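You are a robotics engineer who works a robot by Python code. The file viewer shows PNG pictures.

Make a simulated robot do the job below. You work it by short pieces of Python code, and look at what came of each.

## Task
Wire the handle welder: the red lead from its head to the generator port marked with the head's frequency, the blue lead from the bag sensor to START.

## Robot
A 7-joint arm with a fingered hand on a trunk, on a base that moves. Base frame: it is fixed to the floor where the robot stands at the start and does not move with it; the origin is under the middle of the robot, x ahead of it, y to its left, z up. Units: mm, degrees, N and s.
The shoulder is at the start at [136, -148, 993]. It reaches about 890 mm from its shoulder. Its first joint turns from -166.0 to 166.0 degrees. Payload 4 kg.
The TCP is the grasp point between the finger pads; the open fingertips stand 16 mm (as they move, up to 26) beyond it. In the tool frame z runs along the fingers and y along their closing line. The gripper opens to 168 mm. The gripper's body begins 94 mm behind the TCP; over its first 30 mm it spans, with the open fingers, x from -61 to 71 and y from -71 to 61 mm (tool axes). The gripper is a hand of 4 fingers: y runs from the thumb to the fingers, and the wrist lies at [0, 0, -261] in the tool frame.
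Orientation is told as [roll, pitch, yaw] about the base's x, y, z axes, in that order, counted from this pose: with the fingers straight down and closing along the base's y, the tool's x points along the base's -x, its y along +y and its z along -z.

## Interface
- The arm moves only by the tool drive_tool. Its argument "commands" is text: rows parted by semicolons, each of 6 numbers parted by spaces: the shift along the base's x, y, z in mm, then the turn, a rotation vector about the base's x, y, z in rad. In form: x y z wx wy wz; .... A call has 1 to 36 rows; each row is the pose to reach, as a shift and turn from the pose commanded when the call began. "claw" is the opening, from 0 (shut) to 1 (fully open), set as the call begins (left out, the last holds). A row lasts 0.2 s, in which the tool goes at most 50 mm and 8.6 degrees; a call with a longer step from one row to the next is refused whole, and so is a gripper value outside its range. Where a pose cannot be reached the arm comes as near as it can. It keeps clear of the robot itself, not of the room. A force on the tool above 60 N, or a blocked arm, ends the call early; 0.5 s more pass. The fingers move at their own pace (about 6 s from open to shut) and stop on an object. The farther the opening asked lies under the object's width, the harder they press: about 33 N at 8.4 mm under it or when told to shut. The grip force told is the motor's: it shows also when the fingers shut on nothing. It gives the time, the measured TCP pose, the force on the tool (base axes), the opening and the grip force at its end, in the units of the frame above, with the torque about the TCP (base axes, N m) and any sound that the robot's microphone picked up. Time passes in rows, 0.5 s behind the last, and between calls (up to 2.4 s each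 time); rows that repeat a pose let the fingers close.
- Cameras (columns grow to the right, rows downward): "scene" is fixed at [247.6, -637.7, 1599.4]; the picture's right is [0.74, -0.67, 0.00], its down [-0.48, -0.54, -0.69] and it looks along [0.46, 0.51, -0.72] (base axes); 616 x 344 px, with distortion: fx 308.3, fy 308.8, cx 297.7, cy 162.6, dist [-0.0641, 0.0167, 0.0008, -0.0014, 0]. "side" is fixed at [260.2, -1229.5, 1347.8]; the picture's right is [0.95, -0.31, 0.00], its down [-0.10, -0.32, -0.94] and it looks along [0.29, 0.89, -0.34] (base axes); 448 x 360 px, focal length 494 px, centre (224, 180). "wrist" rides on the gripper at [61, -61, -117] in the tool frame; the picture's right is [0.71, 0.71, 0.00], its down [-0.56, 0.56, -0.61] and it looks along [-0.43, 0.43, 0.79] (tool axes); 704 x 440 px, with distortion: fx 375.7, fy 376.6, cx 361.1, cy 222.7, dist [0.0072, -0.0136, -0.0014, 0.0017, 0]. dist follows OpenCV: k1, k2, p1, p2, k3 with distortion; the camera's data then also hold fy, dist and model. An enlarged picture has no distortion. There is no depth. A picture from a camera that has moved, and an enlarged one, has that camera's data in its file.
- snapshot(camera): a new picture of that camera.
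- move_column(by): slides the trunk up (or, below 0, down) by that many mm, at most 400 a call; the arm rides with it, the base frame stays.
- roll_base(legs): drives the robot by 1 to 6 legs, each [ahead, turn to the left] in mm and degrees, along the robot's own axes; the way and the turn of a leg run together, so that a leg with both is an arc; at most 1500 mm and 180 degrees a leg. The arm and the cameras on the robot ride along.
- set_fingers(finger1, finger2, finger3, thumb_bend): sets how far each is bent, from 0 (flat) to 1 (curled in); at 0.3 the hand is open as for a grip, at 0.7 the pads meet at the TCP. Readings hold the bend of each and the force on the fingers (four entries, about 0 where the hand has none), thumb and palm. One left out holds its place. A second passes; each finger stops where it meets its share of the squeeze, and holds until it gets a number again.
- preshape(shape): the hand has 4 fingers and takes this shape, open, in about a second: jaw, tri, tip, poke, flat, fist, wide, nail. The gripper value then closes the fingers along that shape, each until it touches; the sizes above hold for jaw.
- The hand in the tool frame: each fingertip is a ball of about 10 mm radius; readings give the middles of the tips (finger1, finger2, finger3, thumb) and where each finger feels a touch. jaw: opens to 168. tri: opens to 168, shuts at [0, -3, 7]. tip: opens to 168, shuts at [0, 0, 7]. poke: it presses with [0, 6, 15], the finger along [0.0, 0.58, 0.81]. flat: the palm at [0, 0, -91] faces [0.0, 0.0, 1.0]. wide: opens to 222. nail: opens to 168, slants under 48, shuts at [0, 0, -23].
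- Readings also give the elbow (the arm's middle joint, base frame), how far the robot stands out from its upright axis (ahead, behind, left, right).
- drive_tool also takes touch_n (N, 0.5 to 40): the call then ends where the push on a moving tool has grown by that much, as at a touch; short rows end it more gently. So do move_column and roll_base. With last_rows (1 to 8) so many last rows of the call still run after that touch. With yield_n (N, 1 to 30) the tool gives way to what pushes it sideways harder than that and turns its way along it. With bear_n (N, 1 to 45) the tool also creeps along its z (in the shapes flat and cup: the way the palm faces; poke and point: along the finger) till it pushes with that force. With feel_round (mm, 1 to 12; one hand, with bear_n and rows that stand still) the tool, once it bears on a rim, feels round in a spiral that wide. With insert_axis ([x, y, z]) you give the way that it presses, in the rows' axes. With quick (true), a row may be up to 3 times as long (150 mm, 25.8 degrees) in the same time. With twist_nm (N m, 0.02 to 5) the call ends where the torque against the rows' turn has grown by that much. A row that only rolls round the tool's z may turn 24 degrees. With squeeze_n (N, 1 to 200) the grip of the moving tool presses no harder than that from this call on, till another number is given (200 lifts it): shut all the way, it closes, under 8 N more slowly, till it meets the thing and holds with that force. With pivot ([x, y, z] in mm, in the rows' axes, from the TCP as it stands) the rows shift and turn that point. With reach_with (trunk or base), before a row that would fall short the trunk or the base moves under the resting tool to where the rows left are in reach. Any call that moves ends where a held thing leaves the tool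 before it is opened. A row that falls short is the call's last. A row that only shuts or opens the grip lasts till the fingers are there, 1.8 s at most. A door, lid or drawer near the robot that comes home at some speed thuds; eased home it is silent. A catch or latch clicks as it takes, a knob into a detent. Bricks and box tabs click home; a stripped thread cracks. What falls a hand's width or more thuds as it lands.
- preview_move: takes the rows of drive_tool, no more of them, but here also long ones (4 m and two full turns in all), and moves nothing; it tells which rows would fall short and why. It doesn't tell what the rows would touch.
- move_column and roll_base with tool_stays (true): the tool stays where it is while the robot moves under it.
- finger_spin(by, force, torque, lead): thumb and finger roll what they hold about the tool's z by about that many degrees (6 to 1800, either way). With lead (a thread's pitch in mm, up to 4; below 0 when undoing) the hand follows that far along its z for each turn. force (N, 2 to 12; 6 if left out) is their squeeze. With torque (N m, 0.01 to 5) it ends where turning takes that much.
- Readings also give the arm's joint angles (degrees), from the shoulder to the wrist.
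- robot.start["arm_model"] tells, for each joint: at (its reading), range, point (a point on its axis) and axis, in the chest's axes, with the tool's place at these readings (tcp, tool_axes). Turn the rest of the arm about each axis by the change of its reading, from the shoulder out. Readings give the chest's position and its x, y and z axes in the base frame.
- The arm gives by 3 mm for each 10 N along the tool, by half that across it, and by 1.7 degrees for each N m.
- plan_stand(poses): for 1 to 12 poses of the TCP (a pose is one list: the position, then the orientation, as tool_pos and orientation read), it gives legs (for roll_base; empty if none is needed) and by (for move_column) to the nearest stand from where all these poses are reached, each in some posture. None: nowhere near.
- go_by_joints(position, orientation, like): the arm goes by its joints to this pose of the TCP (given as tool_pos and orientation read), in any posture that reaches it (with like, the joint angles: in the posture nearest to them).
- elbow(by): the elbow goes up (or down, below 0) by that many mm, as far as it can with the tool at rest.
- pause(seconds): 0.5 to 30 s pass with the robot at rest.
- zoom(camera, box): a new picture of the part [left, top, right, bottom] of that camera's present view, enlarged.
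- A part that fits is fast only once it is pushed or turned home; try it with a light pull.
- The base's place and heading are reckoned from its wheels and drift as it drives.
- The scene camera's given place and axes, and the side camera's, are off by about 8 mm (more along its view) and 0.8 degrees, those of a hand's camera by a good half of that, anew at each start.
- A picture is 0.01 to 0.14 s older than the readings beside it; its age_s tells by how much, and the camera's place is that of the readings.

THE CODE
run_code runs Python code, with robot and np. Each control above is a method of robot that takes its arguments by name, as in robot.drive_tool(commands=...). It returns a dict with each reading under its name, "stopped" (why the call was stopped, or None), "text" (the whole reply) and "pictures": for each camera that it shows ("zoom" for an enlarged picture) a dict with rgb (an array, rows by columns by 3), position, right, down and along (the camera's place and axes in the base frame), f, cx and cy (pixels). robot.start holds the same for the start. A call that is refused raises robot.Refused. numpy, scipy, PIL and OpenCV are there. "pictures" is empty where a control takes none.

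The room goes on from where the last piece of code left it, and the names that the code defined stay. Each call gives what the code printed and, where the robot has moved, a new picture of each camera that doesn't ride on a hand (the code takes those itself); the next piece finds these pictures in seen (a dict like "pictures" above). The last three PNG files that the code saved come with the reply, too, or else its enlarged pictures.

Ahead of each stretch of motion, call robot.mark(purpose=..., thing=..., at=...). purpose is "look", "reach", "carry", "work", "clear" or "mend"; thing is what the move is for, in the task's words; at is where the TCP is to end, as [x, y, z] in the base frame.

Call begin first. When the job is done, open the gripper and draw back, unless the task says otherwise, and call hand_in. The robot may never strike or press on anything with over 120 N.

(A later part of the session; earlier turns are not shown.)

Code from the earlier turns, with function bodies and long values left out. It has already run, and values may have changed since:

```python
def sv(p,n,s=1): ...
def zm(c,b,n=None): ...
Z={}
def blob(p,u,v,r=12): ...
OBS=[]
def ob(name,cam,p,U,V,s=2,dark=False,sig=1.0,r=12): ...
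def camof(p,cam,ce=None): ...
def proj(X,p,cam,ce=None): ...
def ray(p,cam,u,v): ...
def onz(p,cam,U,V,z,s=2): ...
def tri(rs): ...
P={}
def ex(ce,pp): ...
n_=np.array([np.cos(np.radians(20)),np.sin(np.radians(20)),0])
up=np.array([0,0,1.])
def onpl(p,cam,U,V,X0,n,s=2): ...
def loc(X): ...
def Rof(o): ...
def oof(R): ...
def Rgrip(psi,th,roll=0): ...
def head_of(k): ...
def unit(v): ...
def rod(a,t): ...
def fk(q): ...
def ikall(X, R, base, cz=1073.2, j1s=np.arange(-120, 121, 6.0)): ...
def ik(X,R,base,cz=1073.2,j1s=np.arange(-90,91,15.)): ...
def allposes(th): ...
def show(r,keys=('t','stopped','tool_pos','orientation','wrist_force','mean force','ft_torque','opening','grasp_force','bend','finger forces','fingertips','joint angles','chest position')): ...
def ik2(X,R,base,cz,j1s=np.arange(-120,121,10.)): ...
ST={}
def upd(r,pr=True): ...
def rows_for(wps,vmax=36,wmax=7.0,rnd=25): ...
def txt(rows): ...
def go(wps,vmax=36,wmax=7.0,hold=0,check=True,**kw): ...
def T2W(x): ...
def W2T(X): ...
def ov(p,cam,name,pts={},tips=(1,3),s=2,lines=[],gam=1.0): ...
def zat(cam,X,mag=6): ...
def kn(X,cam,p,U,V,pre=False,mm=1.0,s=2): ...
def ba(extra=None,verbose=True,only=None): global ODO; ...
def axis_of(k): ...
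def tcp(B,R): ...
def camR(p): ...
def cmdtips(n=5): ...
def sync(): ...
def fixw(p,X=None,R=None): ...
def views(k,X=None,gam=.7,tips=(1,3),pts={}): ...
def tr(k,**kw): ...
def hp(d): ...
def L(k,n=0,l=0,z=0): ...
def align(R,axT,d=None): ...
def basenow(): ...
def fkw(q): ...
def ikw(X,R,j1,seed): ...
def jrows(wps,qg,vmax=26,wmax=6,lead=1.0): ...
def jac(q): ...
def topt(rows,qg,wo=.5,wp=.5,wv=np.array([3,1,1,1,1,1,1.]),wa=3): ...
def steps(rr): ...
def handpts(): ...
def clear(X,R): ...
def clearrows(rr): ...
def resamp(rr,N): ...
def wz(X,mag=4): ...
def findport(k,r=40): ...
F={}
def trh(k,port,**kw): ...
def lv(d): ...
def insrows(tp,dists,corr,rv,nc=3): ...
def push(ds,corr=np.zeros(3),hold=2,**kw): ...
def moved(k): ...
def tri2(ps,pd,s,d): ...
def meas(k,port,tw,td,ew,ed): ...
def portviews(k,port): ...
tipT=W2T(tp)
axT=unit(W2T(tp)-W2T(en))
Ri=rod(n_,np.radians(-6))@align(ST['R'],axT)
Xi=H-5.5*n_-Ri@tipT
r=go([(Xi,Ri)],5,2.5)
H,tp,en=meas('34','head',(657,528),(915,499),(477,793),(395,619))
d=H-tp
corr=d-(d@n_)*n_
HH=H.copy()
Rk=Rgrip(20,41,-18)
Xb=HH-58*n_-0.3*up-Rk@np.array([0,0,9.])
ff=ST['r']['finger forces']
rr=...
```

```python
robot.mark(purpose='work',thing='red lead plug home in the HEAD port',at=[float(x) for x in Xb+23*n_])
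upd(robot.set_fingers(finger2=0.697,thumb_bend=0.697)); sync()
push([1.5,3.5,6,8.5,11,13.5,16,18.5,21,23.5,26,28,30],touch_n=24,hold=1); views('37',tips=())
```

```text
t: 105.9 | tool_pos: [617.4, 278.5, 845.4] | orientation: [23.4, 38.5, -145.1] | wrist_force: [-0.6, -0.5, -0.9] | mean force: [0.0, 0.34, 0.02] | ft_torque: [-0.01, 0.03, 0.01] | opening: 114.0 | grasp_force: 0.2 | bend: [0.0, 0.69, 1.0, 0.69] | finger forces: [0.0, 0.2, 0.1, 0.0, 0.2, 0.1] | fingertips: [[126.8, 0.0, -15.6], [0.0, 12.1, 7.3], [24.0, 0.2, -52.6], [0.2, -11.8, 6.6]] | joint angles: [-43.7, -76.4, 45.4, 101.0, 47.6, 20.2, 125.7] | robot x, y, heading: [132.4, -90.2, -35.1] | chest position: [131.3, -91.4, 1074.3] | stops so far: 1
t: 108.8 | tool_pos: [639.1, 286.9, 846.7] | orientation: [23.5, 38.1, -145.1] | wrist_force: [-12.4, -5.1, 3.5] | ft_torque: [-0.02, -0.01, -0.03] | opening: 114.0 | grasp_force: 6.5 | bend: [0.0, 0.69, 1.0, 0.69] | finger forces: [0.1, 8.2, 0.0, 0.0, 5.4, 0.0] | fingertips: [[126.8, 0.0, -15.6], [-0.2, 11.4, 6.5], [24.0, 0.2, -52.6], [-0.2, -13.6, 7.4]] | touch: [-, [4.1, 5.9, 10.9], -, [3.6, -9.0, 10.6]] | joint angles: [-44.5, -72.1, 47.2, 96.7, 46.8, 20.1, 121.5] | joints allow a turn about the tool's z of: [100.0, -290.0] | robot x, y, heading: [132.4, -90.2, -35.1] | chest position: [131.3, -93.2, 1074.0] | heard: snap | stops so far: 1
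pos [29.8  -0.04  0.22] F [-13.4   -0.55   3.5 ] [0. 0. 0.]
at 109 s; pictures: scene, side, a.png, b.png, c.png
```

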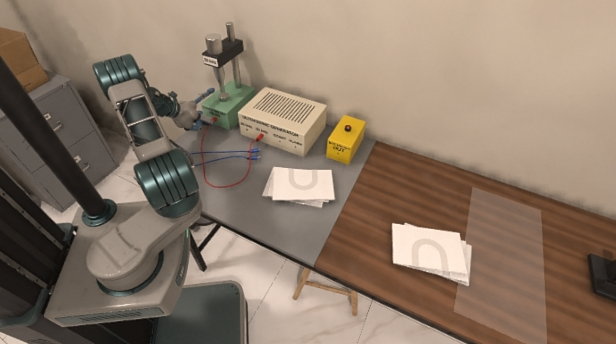

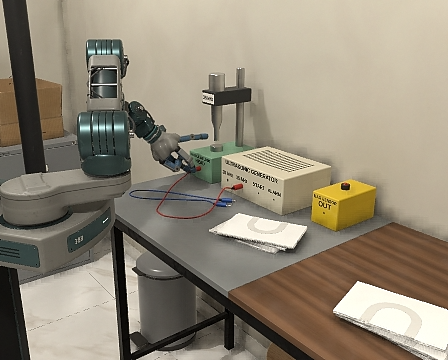

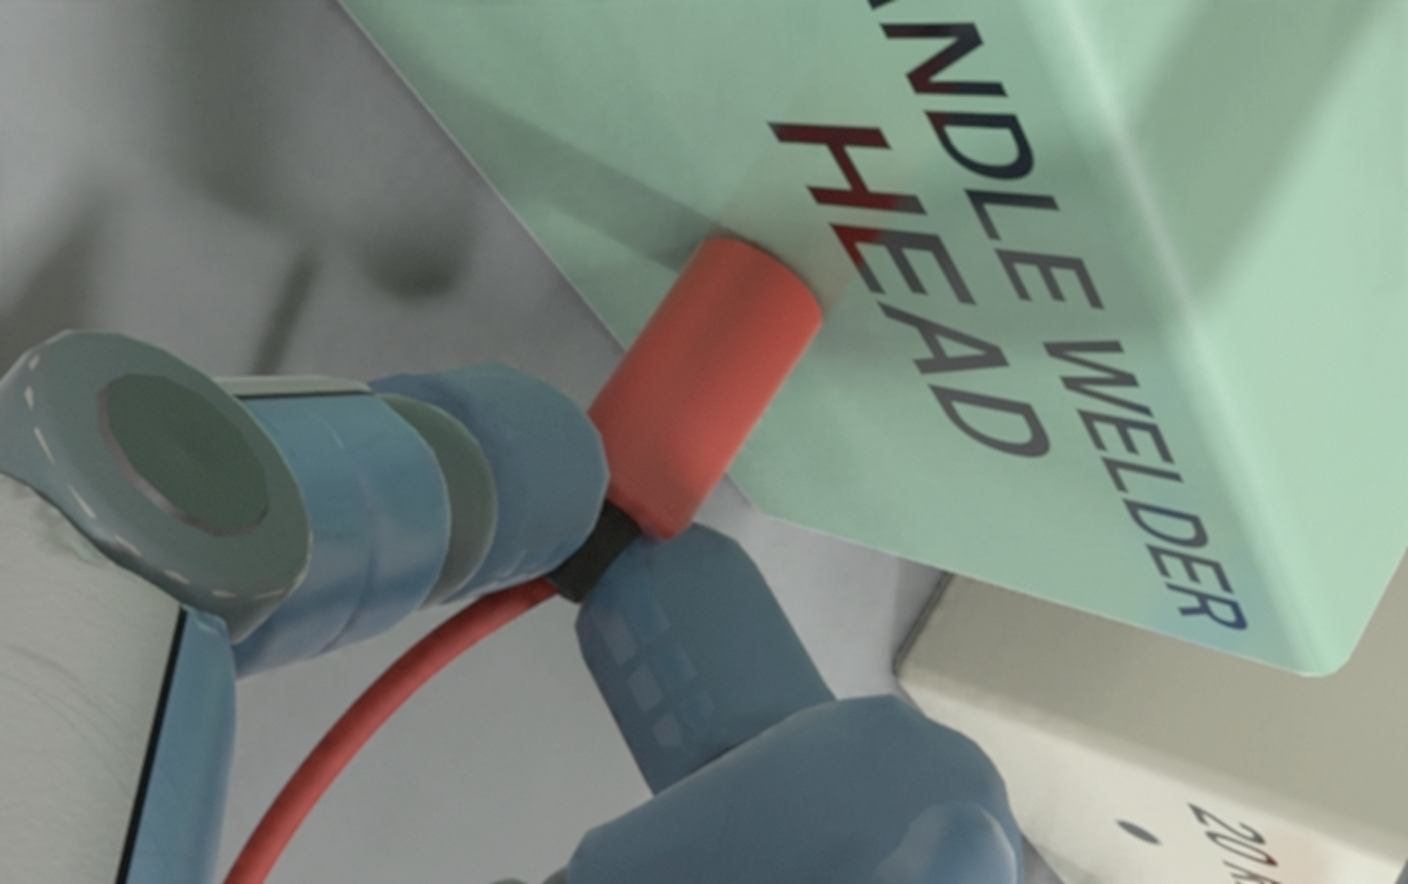

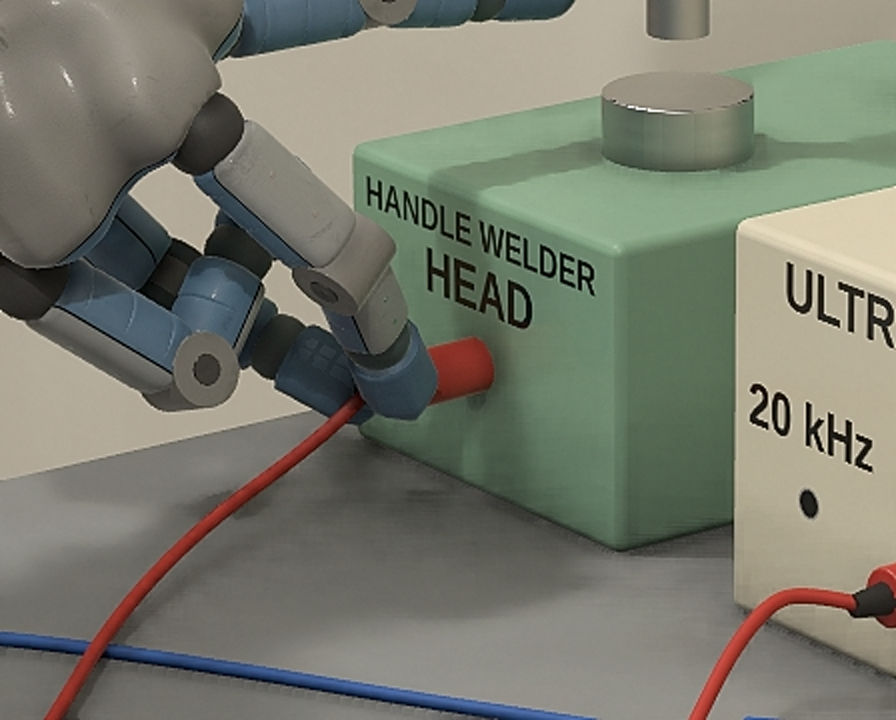

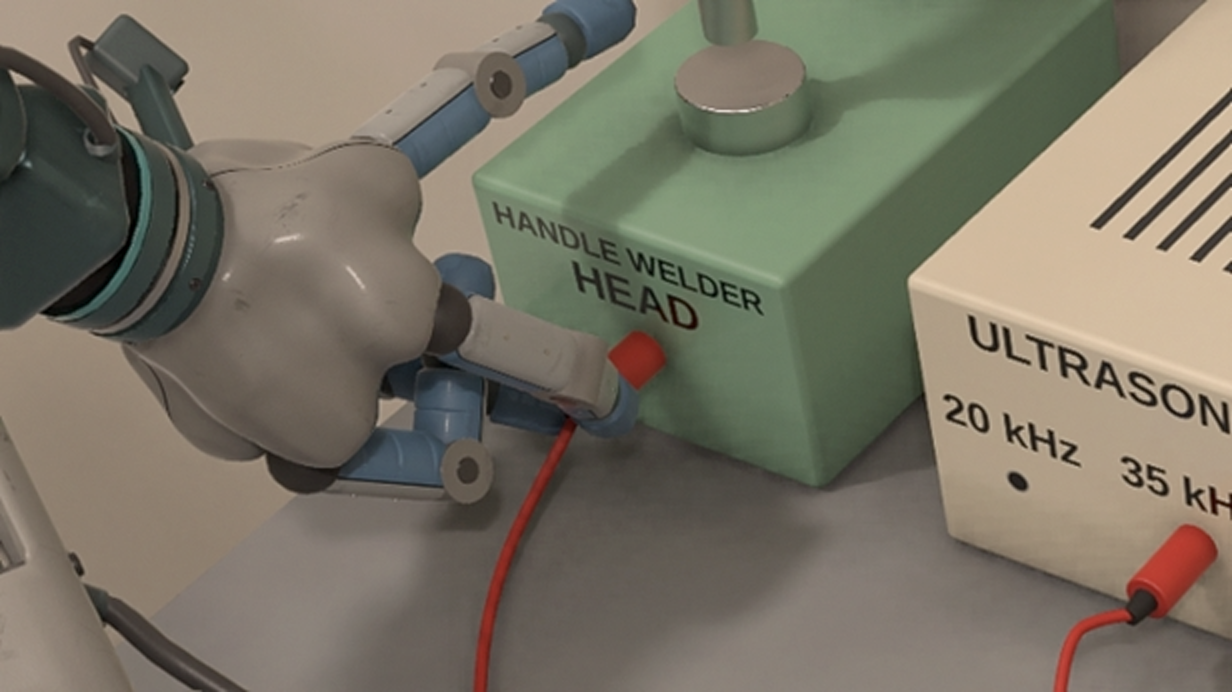

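```python
push([-2.5,-5.5,-8,-10,-11.3,-12],hold=1,squeeze_n=7); views('38',tips=())
robot.mark(purpose='clear',thing='red lead plug in the HEAD port',at=[float(x) for x in ST['X']+30*up-15*n_])
upd(robot.set_fingers(finger2=0.645,thumb_bend=0.645)); sync()
Xc=(P['b1e']+P['b2t'])/2
Z['s39']=zat('scene',Xc-15*n_+10*up,5); Z['d39']=zat('side',Xc-15*n_+10*up,5); pp={k:P[k] for k in P if k[0]=='b'}
ov(Z['s39'],'scene','b.png',pp,()); ov(Z['d39'],'side','c.png',pp,(),s=3)
```

```text
t: 110.1 | tool_pos: [634.7, 283.7, 845.4] | orientation: [23.4, 38.6, -145.1] | wrist_force: [-0.4, 0.5, 0.2] | ft_torque: [0.02, 0.01, 0.0] | opening: 114.1 | grasp_force: 0.0 | bend: [0.0, 0.68, 1.0, 0.68] | finger forces: [0.0, 0.0, 0.1, 0.0, 0.0, 0.0] | fingertips: [[126.8, 0.0, -15.6], [0.5, 14.6, 7.0], [24.0, 0.2, -52.6], [0.1, -14.6, 6.9]] | joint angles: [-44.1, -73.3, 46.9, 98.0, 47.1, 19.6, 122.8] | joints allow a turn about the tool's z of: [50.0, -290.0] | robot x, y, heading: [132.4, -90.3, -35.1] | chest position: [131.8, -92.2, 1073.5] | stops so far: 1 | stopped in row 6: the held thing left the tool; the commanded pose is now the measured one
pos [19.02 -1.1  -0.05] F [-0.2   0.61  0.2 ] [0. 0. 0.]
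t: 111.4 | tool_pos: [634.4, 285.1, 844.2] | orientation: [23.4, 38.6, -145.0] | wrist_force: [-0.1, -0.2, -0.1] | mean force: [-0.02, 0.09, 0.15] | ft_torque: [0.0, 0.01, 0.04] | opening: 115.3 | grasp_force: 0.0 | bend: [0.0, 0.65, 1.0, 0.64] | finger forces: [0.0, 0.1, 0.0, 0.1, 0.0, 0.0] | fingertips: [[126.8, 0.0, -15.6], [0.4, 19.3, 7.2], [24.0, 0.2, -52.6], [0.3, -21.2, 7.5]] | joint angles: [-44.2, -73.3, 46.9, 97.9, 47.1, 19.6, 122.8] | robot x, y, heading: [132.4, -90.2, -35.1] | chest position: [131.7, -92.2, 1073.5] | stops so far: 1
at 111 s; pictures: scene, side, a.png, b.png, c.png
```

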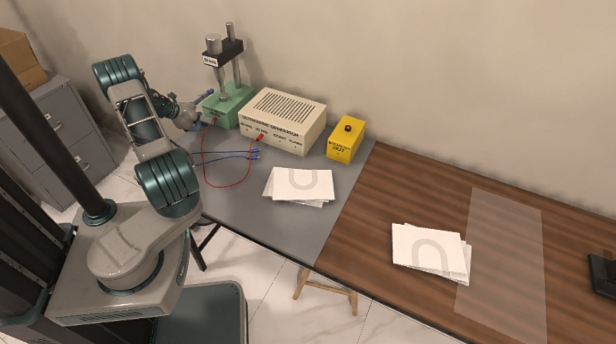

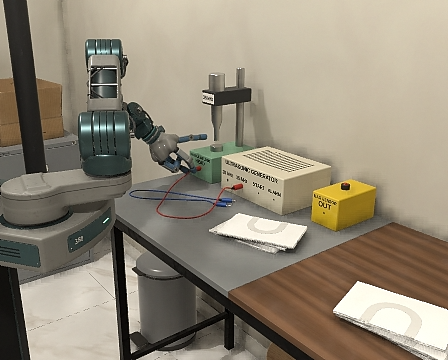

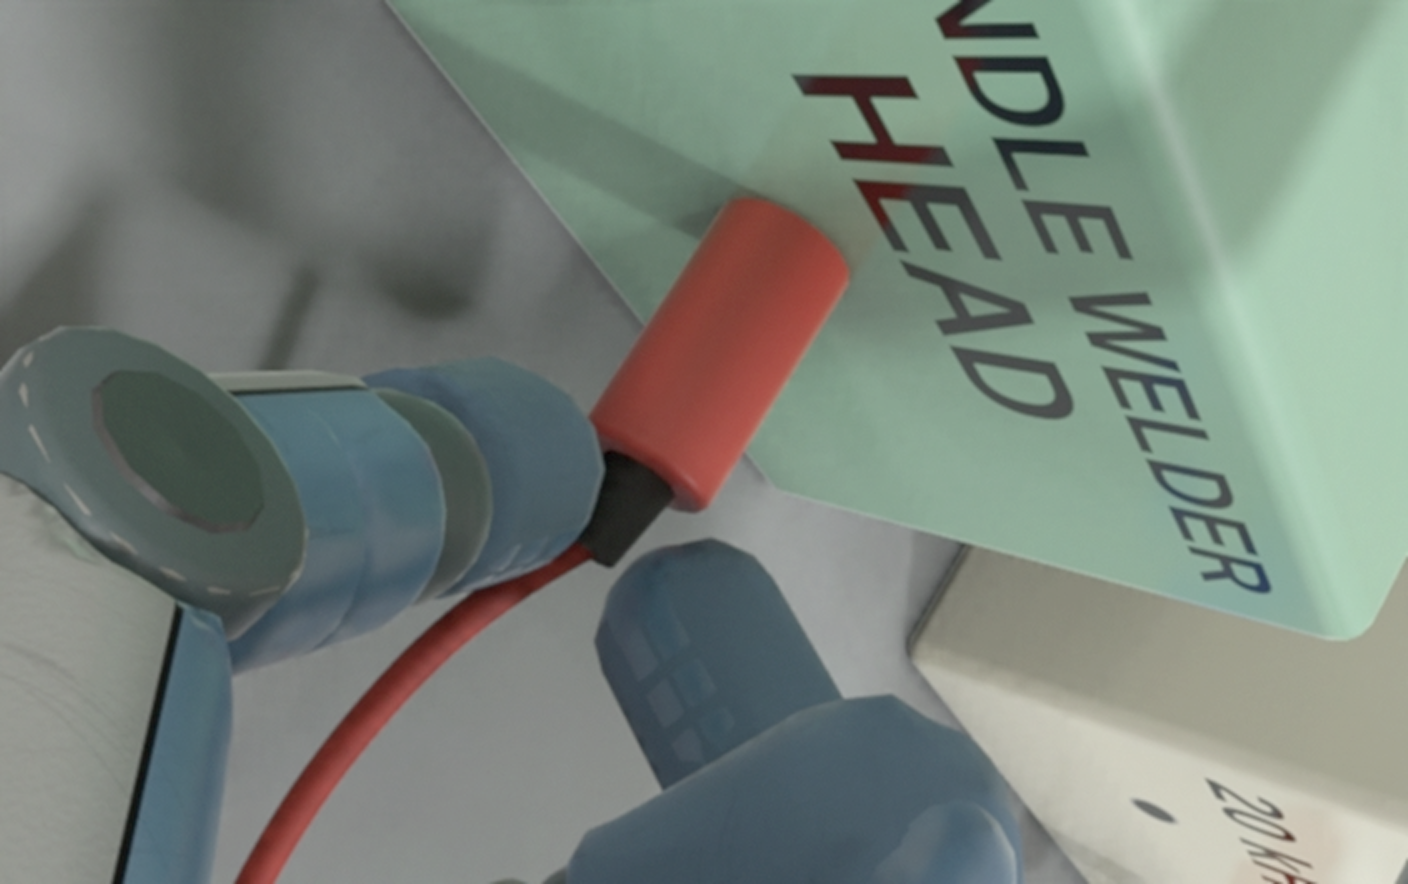

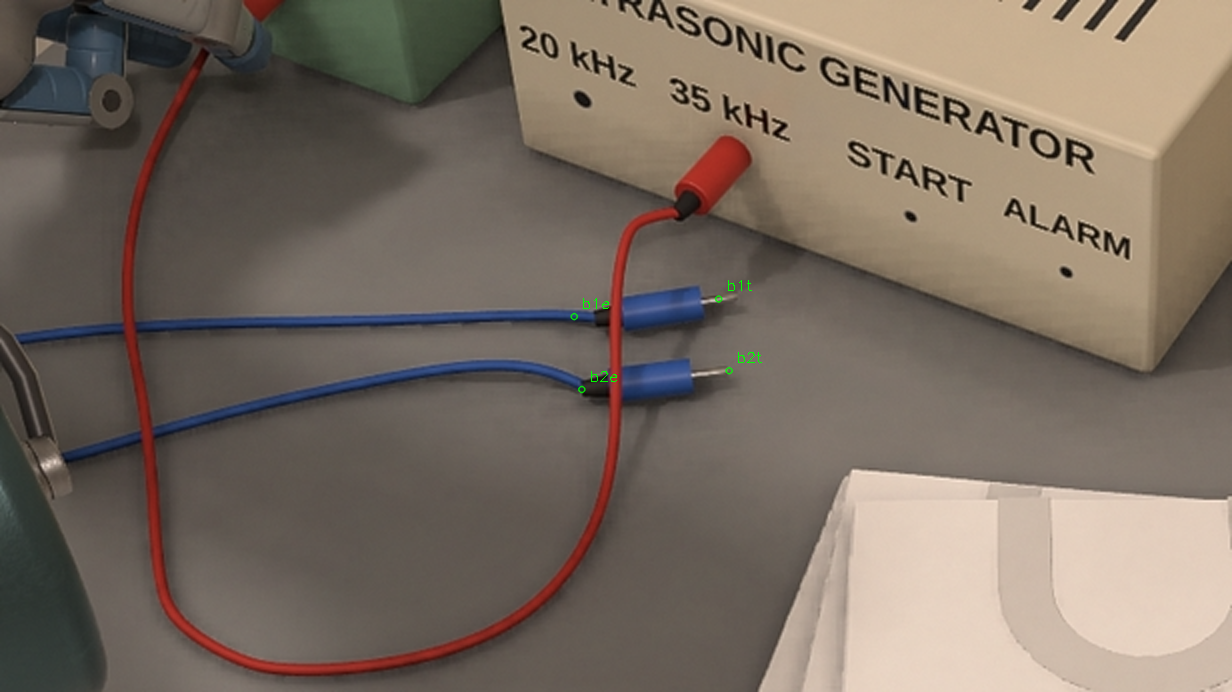

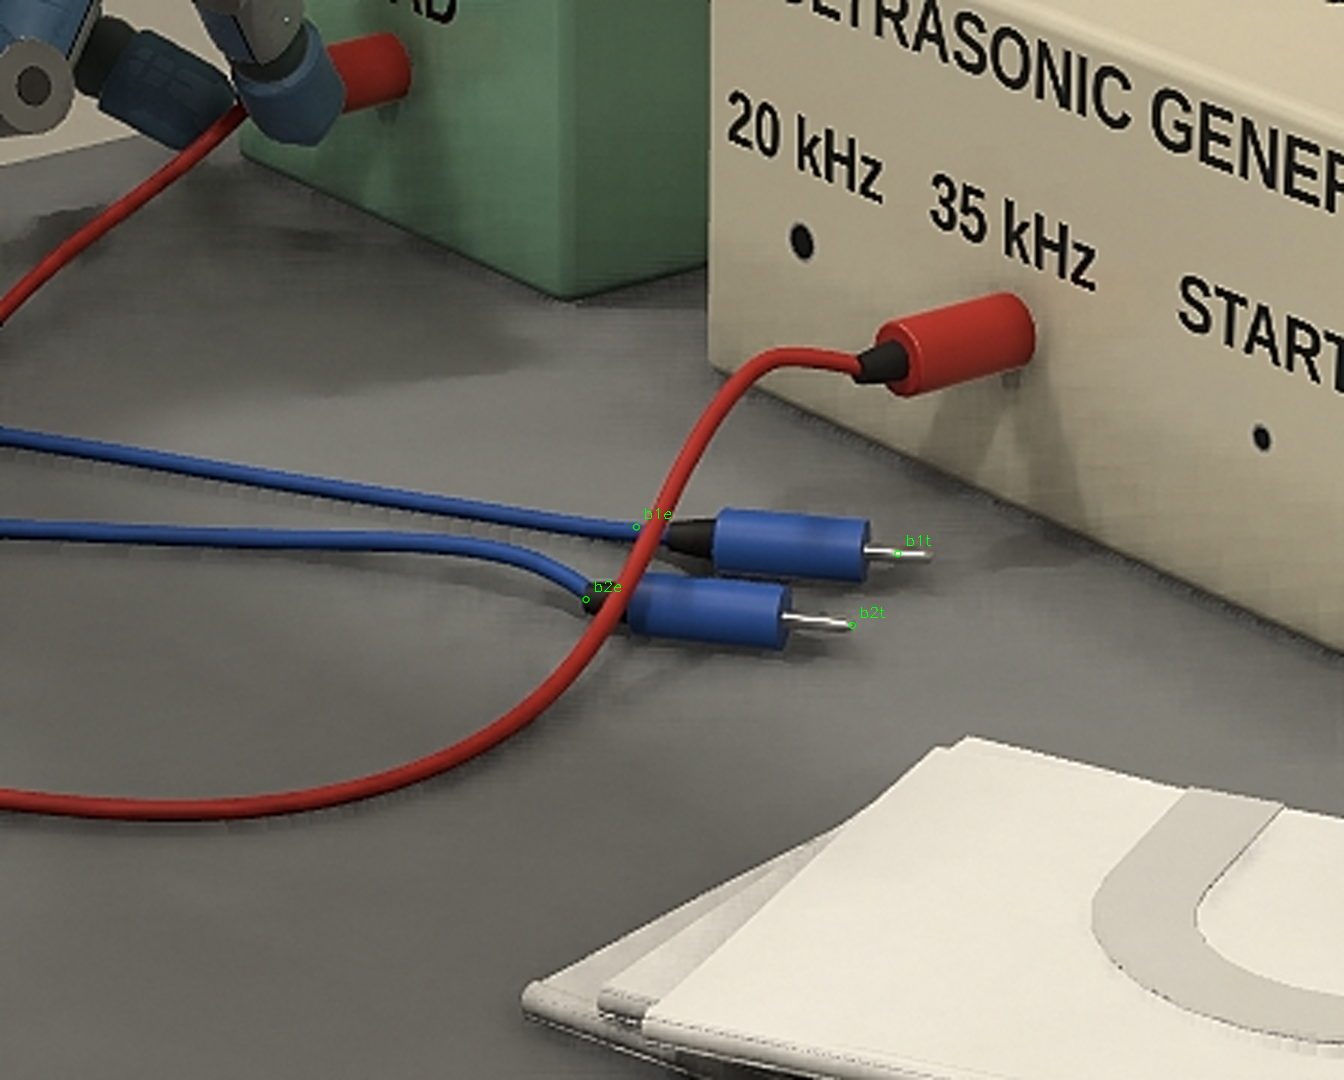

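```python
def t39(s,d,k='39'): return tri([ray(Z['s'+k],'scene',s[0]/2,s[1]/2),ray(Z['d'+k],'side',d[0]/3,d[1]/3)])
OBS=[o for o in OBS if o[0][:2] not in ('b1','b2','r1','r2')]+[('old'+o[0],)+o[1:] for o in OBS if o[0][:2] in ('b1','b2','r1','r2')]
def ex(ce,pp): return [(pp['k20'][2]-pp['alarm'][2])/.1,(pp['k35'][2]-pp['start'][2])/.1]
for k,s,d in [('b1t',(738,297),(932,556)),('b1e',(595,318),(667,535)),('b2t',(729,370),(854,625)),('b2e',(582,390),(586,599))]:
    X,e=t39(s,d); print(k,X,e,X-P[k]); P[k]=X
print(head_of('b1'),head_of('b2'),hp(P['b2t']-P['b2e']))
print('dia',np.linalg.norm(onpl(Z['d39'],'side',720,509,P['b1e'],unit(P['b1e']-Z['d39']['position']),3)-onpl(Z['d39'],'side',716,572,P['b1e'],unit(P['b1e']-Z['d39']['position']),3)))
def curve(ps,pd,ss,dd):
    dd=np.array(dd,float); u=np.linspace(0,len(dd)-1,200); D=np.stack([np.interp(u,np.arange(len(dd)),dd[:,j]) for j in (0,1)],1); out=[]
    for s in ss:
        rs=ray(ps,'scene',s[0]/2,s[1]/2); c=[tri([rs,ray(pd,'side',x/3,y/3)]) for x,y in D]; c=[x for x in c if 795<x[0][2]<850]; out.append(min(c,key=lambda x:x[1][0]))
    return out
RC=curve(Z['s39'],Z['d39'],[(677,213),(645,218),(626,240),(617,290),(616,340),(615,390),(612,450),(603,505),(575,565),(520,618)],[(858,368),(800,355),(760,364),(720,410),(685,470),(650,540),(620,600),(585,660),(540,705),(480,745),(400,780),(300,803),(200,810)])
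for k in ('b2','b1'):
    a=axis_of(k); t=np.cross(up,a); c=P[k+'e']+25*a
    print(k,loc(c)); print(np.array([[ (X-c)@a,(X-c)@t,X[2],e[0]] for X,e in RC]))
a=axis_of('b2'); t=np.cross(up,a); c=P['b2e']+25*a
print(np.array([[ (X-c)@a,(X-c)@t,X[2],e[0]] for X,e in curve(Z['s39'],Z['d39'],[(550,373),(500,364),(450,368),(400,375),(300,397)],[(586,595),(540,565),(490,548),(420,541),(300,538),(150,534),(0,529)])]))
```

```text
b1t [723.5   59.28 806.25] [0.02, 0.02] [ 5.62 -4.52  0.56]
b1e [677.12  86.35 806.22] [0.3, 0.3] [ 4.85 -5.99  0.1 ]
b2t [697.77  31.85 805.35] [0.11, 0.11] [ 0.42  0.56 -0.22]
b2e [651.83  59.55 805.77] [0.04, 0.04] [-0.21 -0.53  0.32]
-30.270530641122075 -31.09361771286274 (np.float64(-31.09361771286274), np.float64(-0.44599141529342606), np.float64(53.64856013540718))
dia 12.611755858627566
b2 [-90.03 -17.5  -33.  ]
[[  18.3    50.57  839.54    0.09]
 [   6.47   47.09  842.34    0.03]
 [  -1.54   39.29  839.89    0.05]
 [  -7.31   22.42  831.59    0.02]
 [ -10.24    4.58  823.9     0.03]
 [ -13.07  -12.36  815.69    0.12]
 [ -17.22  -32.93  806.44    0.02]
 [ -22.99  -57.02  804.38    0.08]
 [ -35.13  -81.92  803.01    0.07]
 [ -55.36 -101.41  802.31    0.21]]
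b1 [-56.82  -0.74 -32.55]
[[  10.69   14.05  839.54    0.09]
 [  -1.18   10.74  842.34    0.03]
 [  -9.31    3.06  839.89    0.05]
 [ -15.32  -13.73  831.59    0.02]
 [ -18.5   -31.52  823.9     0.03]
 [ -21.58  -48.43  815.69    0.12]
 [ -26.02  -68.93  806.44    0.02]
 [ -32.14  -92.94  804.38    0.08]
 [ -44.64 -117.65  803.01    0.07]
 [ -65.14 -136.86  802.31    0.21]]
[[ -35.64    8.83  807.92    0.03]
 [ -53.21   17.42  807.63    0.07]
 [ -71.42   20.7   805.95    0.13]
 [ -89.63   23.13  803.72    0.03]
 [-125.85   20.47  802.41    0.17]]
at 111 s; pictures: none, as the robot has not moved
```

```python
TZ=799.3
a=axis_of('b2'); t=np.cross(up,a); G=P['b2e']+20.5*a; G[2]=TZ; Rg=Rgrip(head_of('b2')-2,41)
G=G-2*t
wps=[(ST['X']+32*up-12*n_,None),(tcp(G-75*a+60*up,Rg),Rg),(tcp(G-36*a+21*up,Rg),Rg)]
rr=rows_for(wps,22,6.5); print(len(rr),steps(rr),clearrows(rr),robot.preview_move(commands=txt(rr))['text'].split('\n')[0][:250])
rr2=rows_for(wps+[(tcp(G+12*up,Rg),Rg)],22,6.5); print(clearrows(rr2),robot.preview_move(commands=txt(rr2))['text'].split('\n')[0][:250])
for j1 in (-100,-80,-60,-40,-20,0):
    print(ikw(wps[-1][0],Rg,j1,np.array([0,-70-j1,45,100,40,10,155.]))[0].round(),ikw(tcp(G+12*up,Rg),Rg,j1,np.array([0,-70-j1,45,100,40,10,155.]))[0].round())
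```

```text
15 (np.float64(22.468165894759387), np.float64(6.490408539715149)) {'table': 10, 'gen': 51, 'weld': 31, 'anvil': 22, 'horn': 20, 'horn2': 19} every row is in reach
{'table': 1, 'gen': 34, 'weld': 31, 'anvil': 22, 'horn': 20, 'horn2': 19} every row is in reach
[-100.   25.   33.  133.   39.   -0.  158.] [-100.   32.   36.  128.   37.   -3.  151.]
[-80.  -8.  31. 138.  41.   5. 170.] [-80.   0.  34. 134.  40.   1. 163.]
[-60. -40.  33. 135.  42.  15. 177.] [-60. -32.  35. 133.  42.   9. 172.]
[-40. -67.  37. 124.  44.  24. 178.] [-40. -60.  39. 124.  43.  18. 174.]
[-20. -90.  44. 109.  47.  32. 173.] [-20. -84.  45. 109.  46.  27. 170.]
[   0. -109.   53.   89.   53.   38.  163.] [   0. -104.   54.   90.   51.   34.  161.]
at 111 s; pictures: scene, side
```

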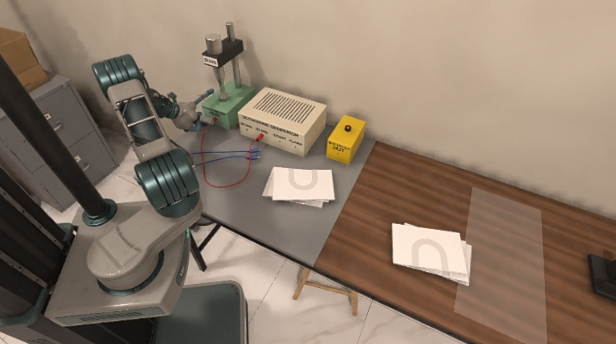

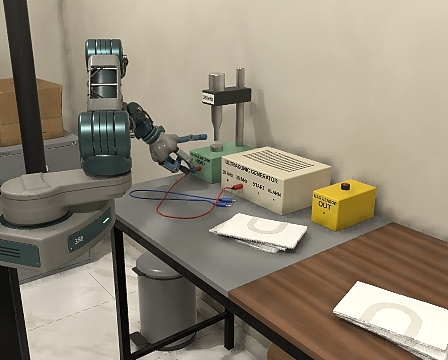

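```python
robot.mark(purpose='reach',thing='blue lead plug',at=[float(x) for x in tcp(G+12*up,Rg)])
upd(robot.set_fingers(finger2=0.657,thumb_bend=0.657)); sync()
r=go(wps,22,6.5)
if r: print(sync(),wps[-1][0],oof(Rg)); views('40',G+10*up,pts={k:P[k] for k in P if k[0]=='b'})
```

```text
t: 112.4 | tool_pos: [634.4, 285.0, 844.2] | orientation: [23.4, 38.6, -145.0] | wrist_force: [-0.1, 0.1, 0.5] | mean force: [-0.16, -0.1, -0.02] | ft_torque: [0.0, 0.02, 0.01] | opening: 115.2 | grasp_force: 0.1 | bend: [0.0, 0.65, 1.0, 0.65] | finger forces: [0.0, 0.0, 0.0, 0.0, 0.0, 0.0] | fingertips: [[126.8, 0.0, -15.6], [0.1, 19.9, 5.8], [24.0, 0.2, -52.6], [-0.5, -20.1, 6.9]] | joint angles: [-44.2, -73.3, 46.9, 97.9, 47.1, 19.6, 122.8] | robot x, y, heading: [132.4, -90.2, -35.1] | chest position: [131.7, -92.2, 1073.5] | stops so far: 1
t: 115.9 | tool_pos: [633.6, 69.7, 826.0] | orientation: [0.3, 41.1, 146.9] | wrist_force: [-0.7, 0.2, 0.5] | ft_torque: [-0.01, 0.02, 0.01] | opening: 115.2 | grasp_force: 0.0 | bend: [0.0, 0.65, 1.0, 0.65] | finger forces: [0.0, 0.0, 0.0, 0.0, 0.0, 0.0] | fingertips: [[126.8, 0.0, -15.6], [0.1, 19.9, 5.8], [24.0, 0.2, -52.6], [-0.5, -20.1, 6.9]] | joint angles: [-19.7, -90.2, 44.2, 107.7, 47.6, 32.4, 172.8] | joints allow a turn about the tool's z of: [50.0, -350.0] | robot x, y, heading: [132.4, -90.2, -35.1] | chest position: [131.7, -92.2, 1073.5] | stops so far: 1
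[633.52  68.03 825.53] [633.68  68.35 825.58] [  0.    41.   146.91]
at 116 s; pictures: scene, side, a.png, b.png, c.png
```

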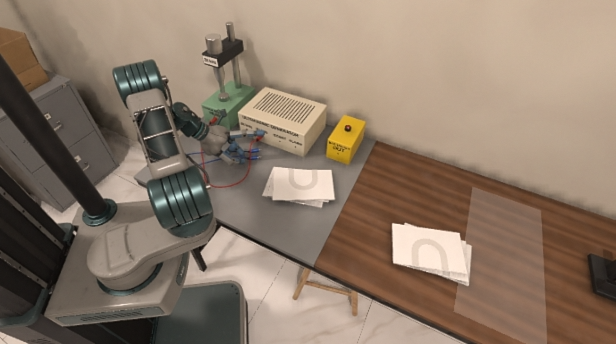

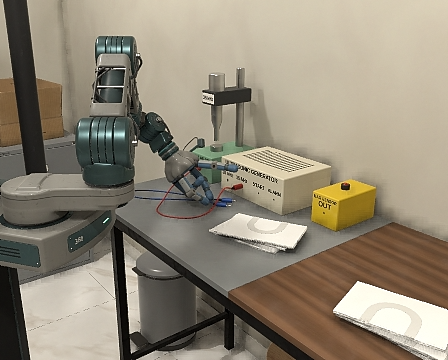

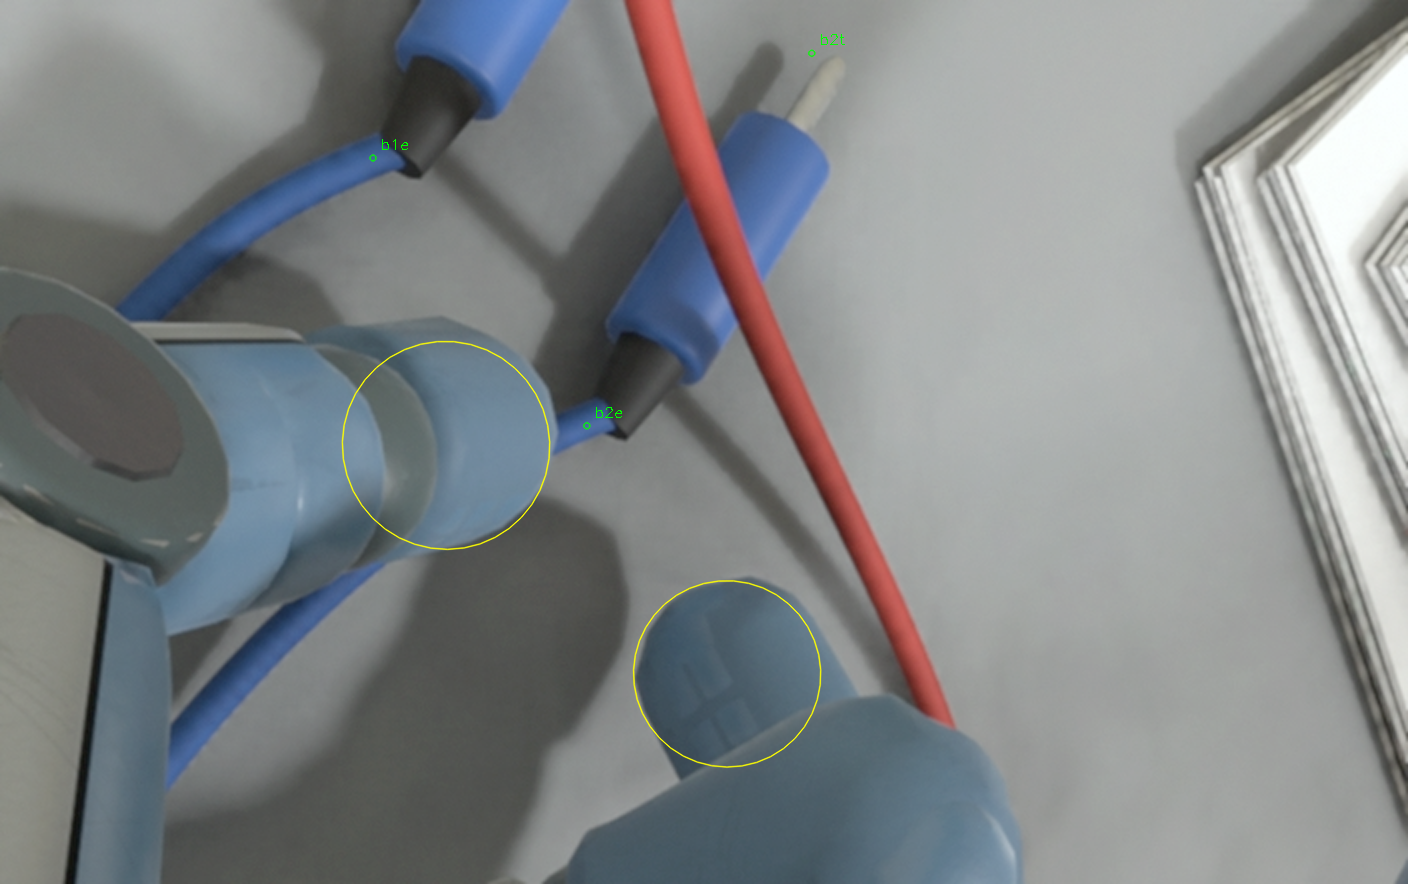

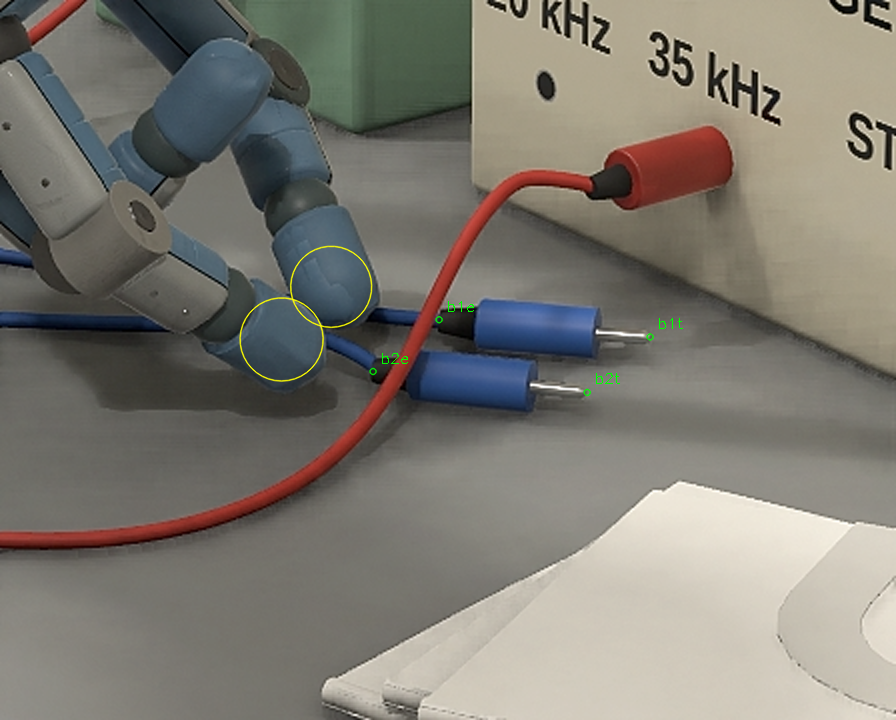

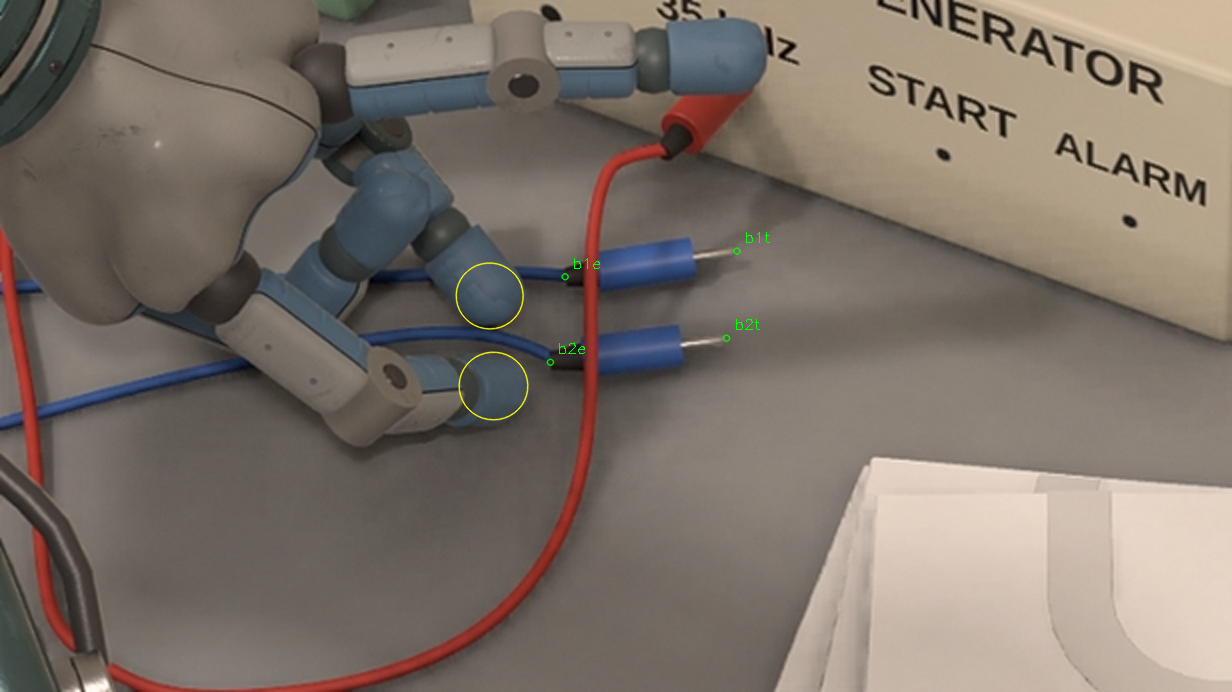

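```python
import inspect
print(ST['X'],ST['r']['tool_pos'])
print(ST['r']['text'])
for nm,uv in dict(b2t=(838,60),b2e=(611,420),b1e=(398,157)).items():
    print(nm,onz(Z['w40'],'wrist',uv[0],uv[1],805.7),P.get(nm))
print(a,t,G)
```

```text
[633.52  68.03 825.53] [633.6, 69.7, 826.0]
t: 115.9
tool_pos: [633.6, 69.7, 826.0]
orientation: [0.3, 41.1, 146.9]
wrist_force: [-0.7, 0.2, 0.5]
ft_torque: [-0.01, 0.02, 0.01]
opening: 115.2
grasp_force: 0.0
shape: fingers
bend: [0.0, 0.65, 1.0, 0.65]
finger forces: [0.0, 0.0, 0.0, 0.0, 0.0, 0.0]
fingertips: [[126.8, 0.0, -15.6], [0.1, 19.9, 5.8], [24.0, 0.2, -52.6], [-0.5, -20.1, 6.9]]
joint angles: [-19.7, -90.2, 44.2, 107.7, 47.6, 32.4, 172.8]
elbow: [395.4, 30.0, 1236.4]
joints allow a turn about the tool's z of: [50.0, -350.0]
trunk travel left (down, up): [-557.0, 33.0]
robot x, y, heading: [132.4, -90.2, -35.1]
stands out: [412.0, 255.0, 505.0, 267.0]
chest position: [131.7, -92.2, 1073.5]
chest axes: [[0.817, -0.5766, 0.0], [0.5766, 0.817, -0.0002], [0.0001, 0.0002, 1.0]]
stops so far: 1
b2t [697.58  28.21 805.7 ] [697.77  31.85 805.35]
b2e [652.71  56.46 805.7 ] [651.83  59.55 805.77]
b1e [677.75  83.45 805.7 ] [677.12  86.35 806.22]
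[ 0.86 -0.52  0.  ] [ 0.52  0.86 -0.  ] [668.35  47.25 799.3 ]
at 116 s; pictures: none, as the robot has not moved
```

```python
pts=dict(b2t=P['b2t'],b2e=P['b2e'],b1e=P['b1e'],b1t=P['b1t'])
views('41',X=G+np.array([0,0,8]),pts=pts)
```

```text
at 116 s; pictures: a.png, b.png, c.png
```

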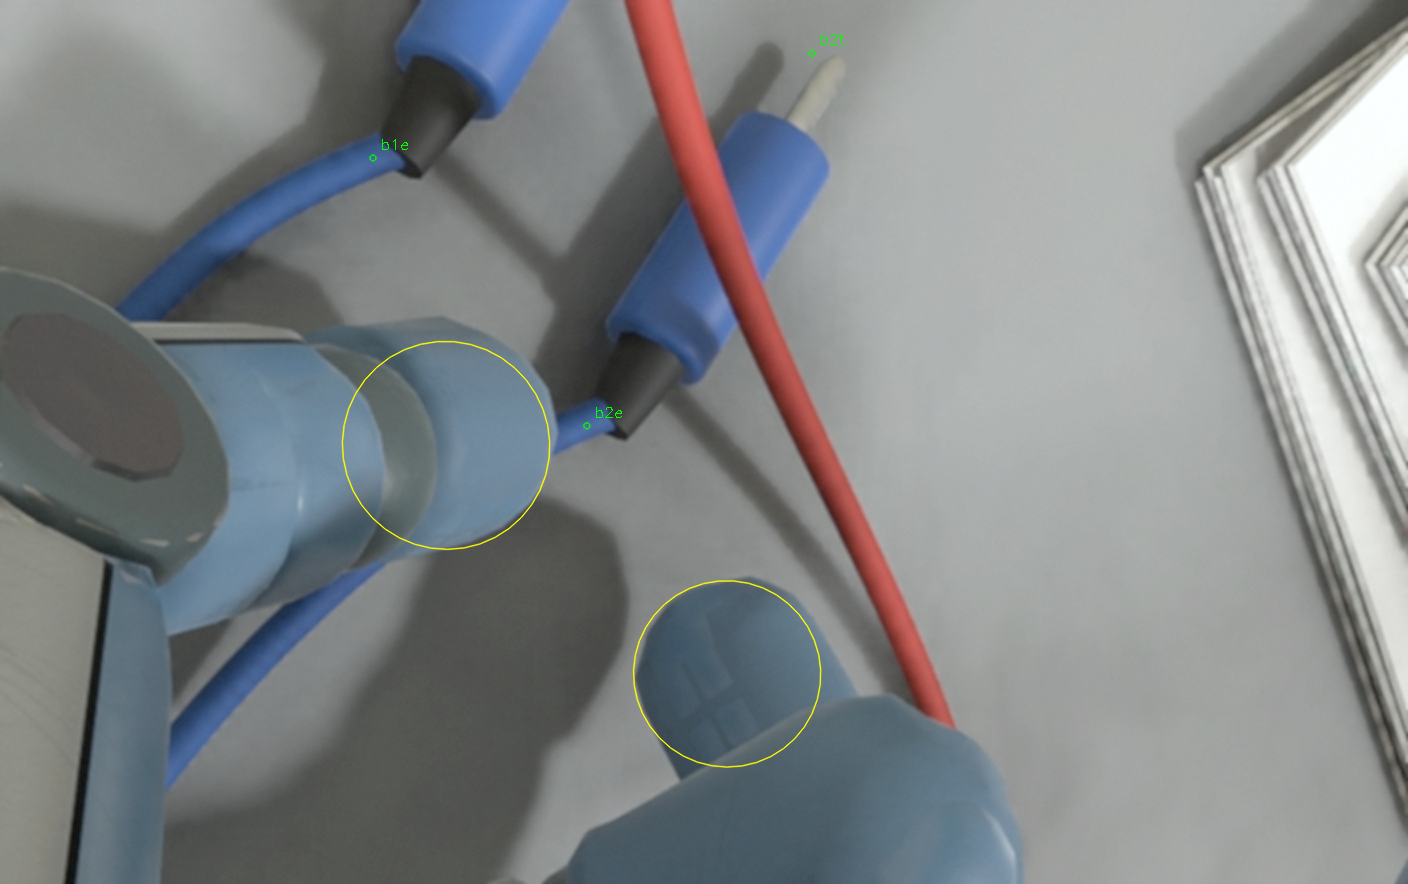

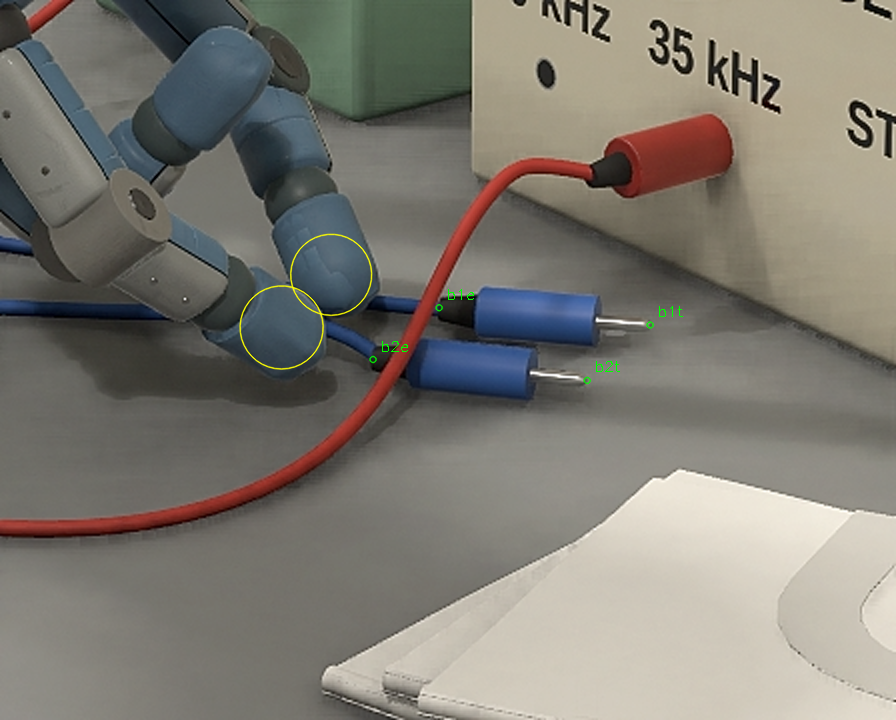

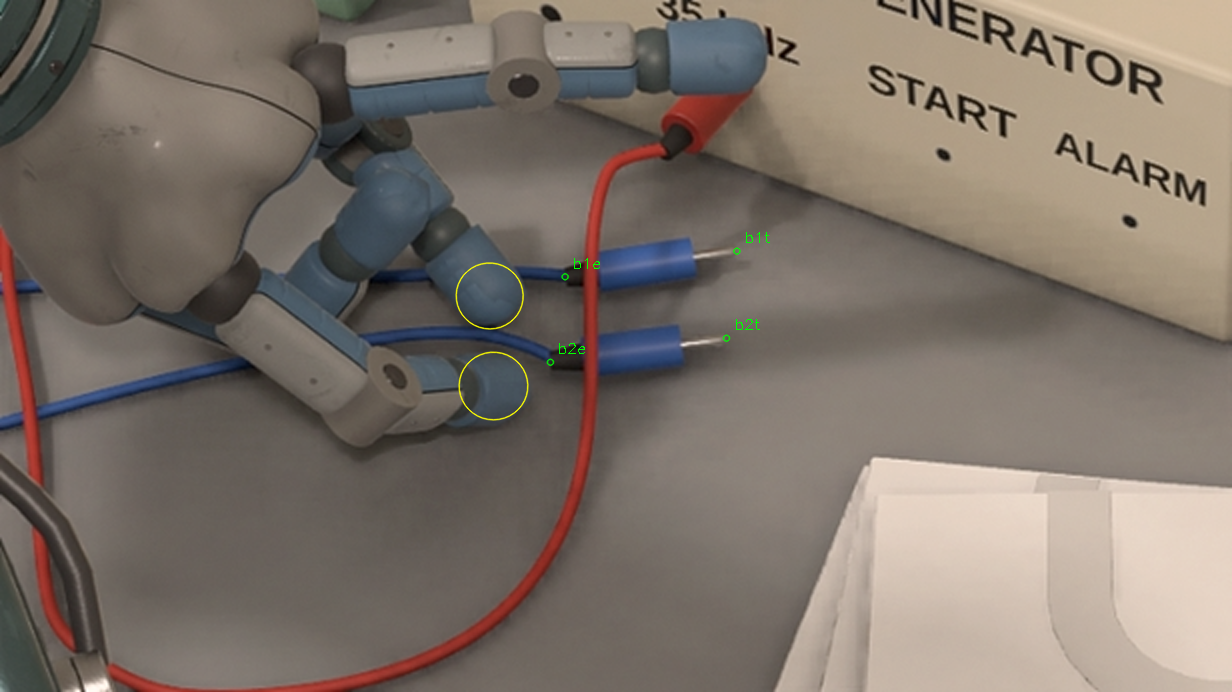

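```python
for nm,uv in dict(b2t=(838,60),b2e=(611,420),b1e=(398,157)).items():
    P[nm+'w']=onz(Z['w41'],'wrist',uv[0],uv[1],805.7)
a=P['b2tw']-P['b2ew'];a[2]=0;a/=np.linalg.norm(a);t=np.cross([0,0,1.],a)
print(np.degrees(np.arctan2(a[1],a[0])))
G=P['b2ew']+20.5*a-2.3*t;G[2]=TZ
Rg=ST['R']
off=np.array(ST['r']['tool_pos'])-ST['X'];print(off)
Xg=tcp(G+np.array([0,0,13.2]),Rg)-np.array([off[0],off[1],0])*0.7
X1=Xg-16*a+np.array([0,0,1.5])
print(ST['X'],X1,Xg,clear(Xg,Rg))
robot.mark(purpose="reach",thing="blue lead plug",at=[float(v) for v in Xg])
r=go([(X1,Rg),(Xg,Rg)],vmax=6,touch_n=4)
print(r['stopped'],ST['X'],r['tool_pos'],r['finger_forces'] if 'finger_forces' in r else list(r.keys()))
views('42',X=G+np.array([0,0,8]),pts=dict(b2t=P['b2tw'],b2e=P['b2ew'],b1e=P['b1ew']))
```

```text
-32.19796415062338
[0.08 1.67 0.47]
[633.52  68.03 825.53] [651.4   53.5  819.27] [664.93  44.97 817.77] {'table': 2.3974100544041903, 'paper': 67.29788496921938, 'gen': 35.72736569618428, 'weld': 116.78377850372038, 'anvil': 172.68104402337238, 'horn': 184.10325213595434, 'horn2': 162.93665174599352, 'block': 168.98042092357784, 'sens': 176.17220510272986, 'lamp': 230.32404206751272}
t: 118.1 | tool_pos: [664.2, 44.9, 818.2] | orientation: [0.5, 41.1, 147.0] | wrist_force: [0.0, 0.5, -0.6] | ft_torque: [0.02, -0.01, 0.01] | opening: 115.2 | grasp_force: 0.0 | bend: [0.0, 0.65, 1.0, 0.65] | finger forces: [0.0, 0.0, 0.1, 0.0, 0.0, 0.0] | fingertips: [[126.8, 0.0, -15.6], [0.1, 19.9, 5.8], [24.0, 0.2, -52.6], [-0.5, -20.1, 6.9]] | joint angles: [-16.8, -87.1, 45.3, 107.3, 46.6, 28.1, 169.2] | joints allow a turn about the tool's z of: [60.0, -340.0] | robot x, y, heading: [132.4, -90.2, -35.1] | chest position: [131.7, -92.2, 1073.5] | stops so far: 1
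None [664.2  44.9 818.2] [664.2, 44.9, 818.2] ['stopped', 'text', 't', 'tool_pos', 'orientation', 'wrist_force', 'ft_torque', 'opening', 'grasp_force', 'shape', 'bend', 'finger forces', 'fingertips', 'joint angles', 'elbow', "joints allow a turn about the tool's z of", 'trunk travel left (down, up)', 'robot x, y, heading', 'stands out', 'chest position', 'chest axes', 'stops so far', 'pictures']
at 118 s; pictures: scene, side, a.png, b.png, c.png
```

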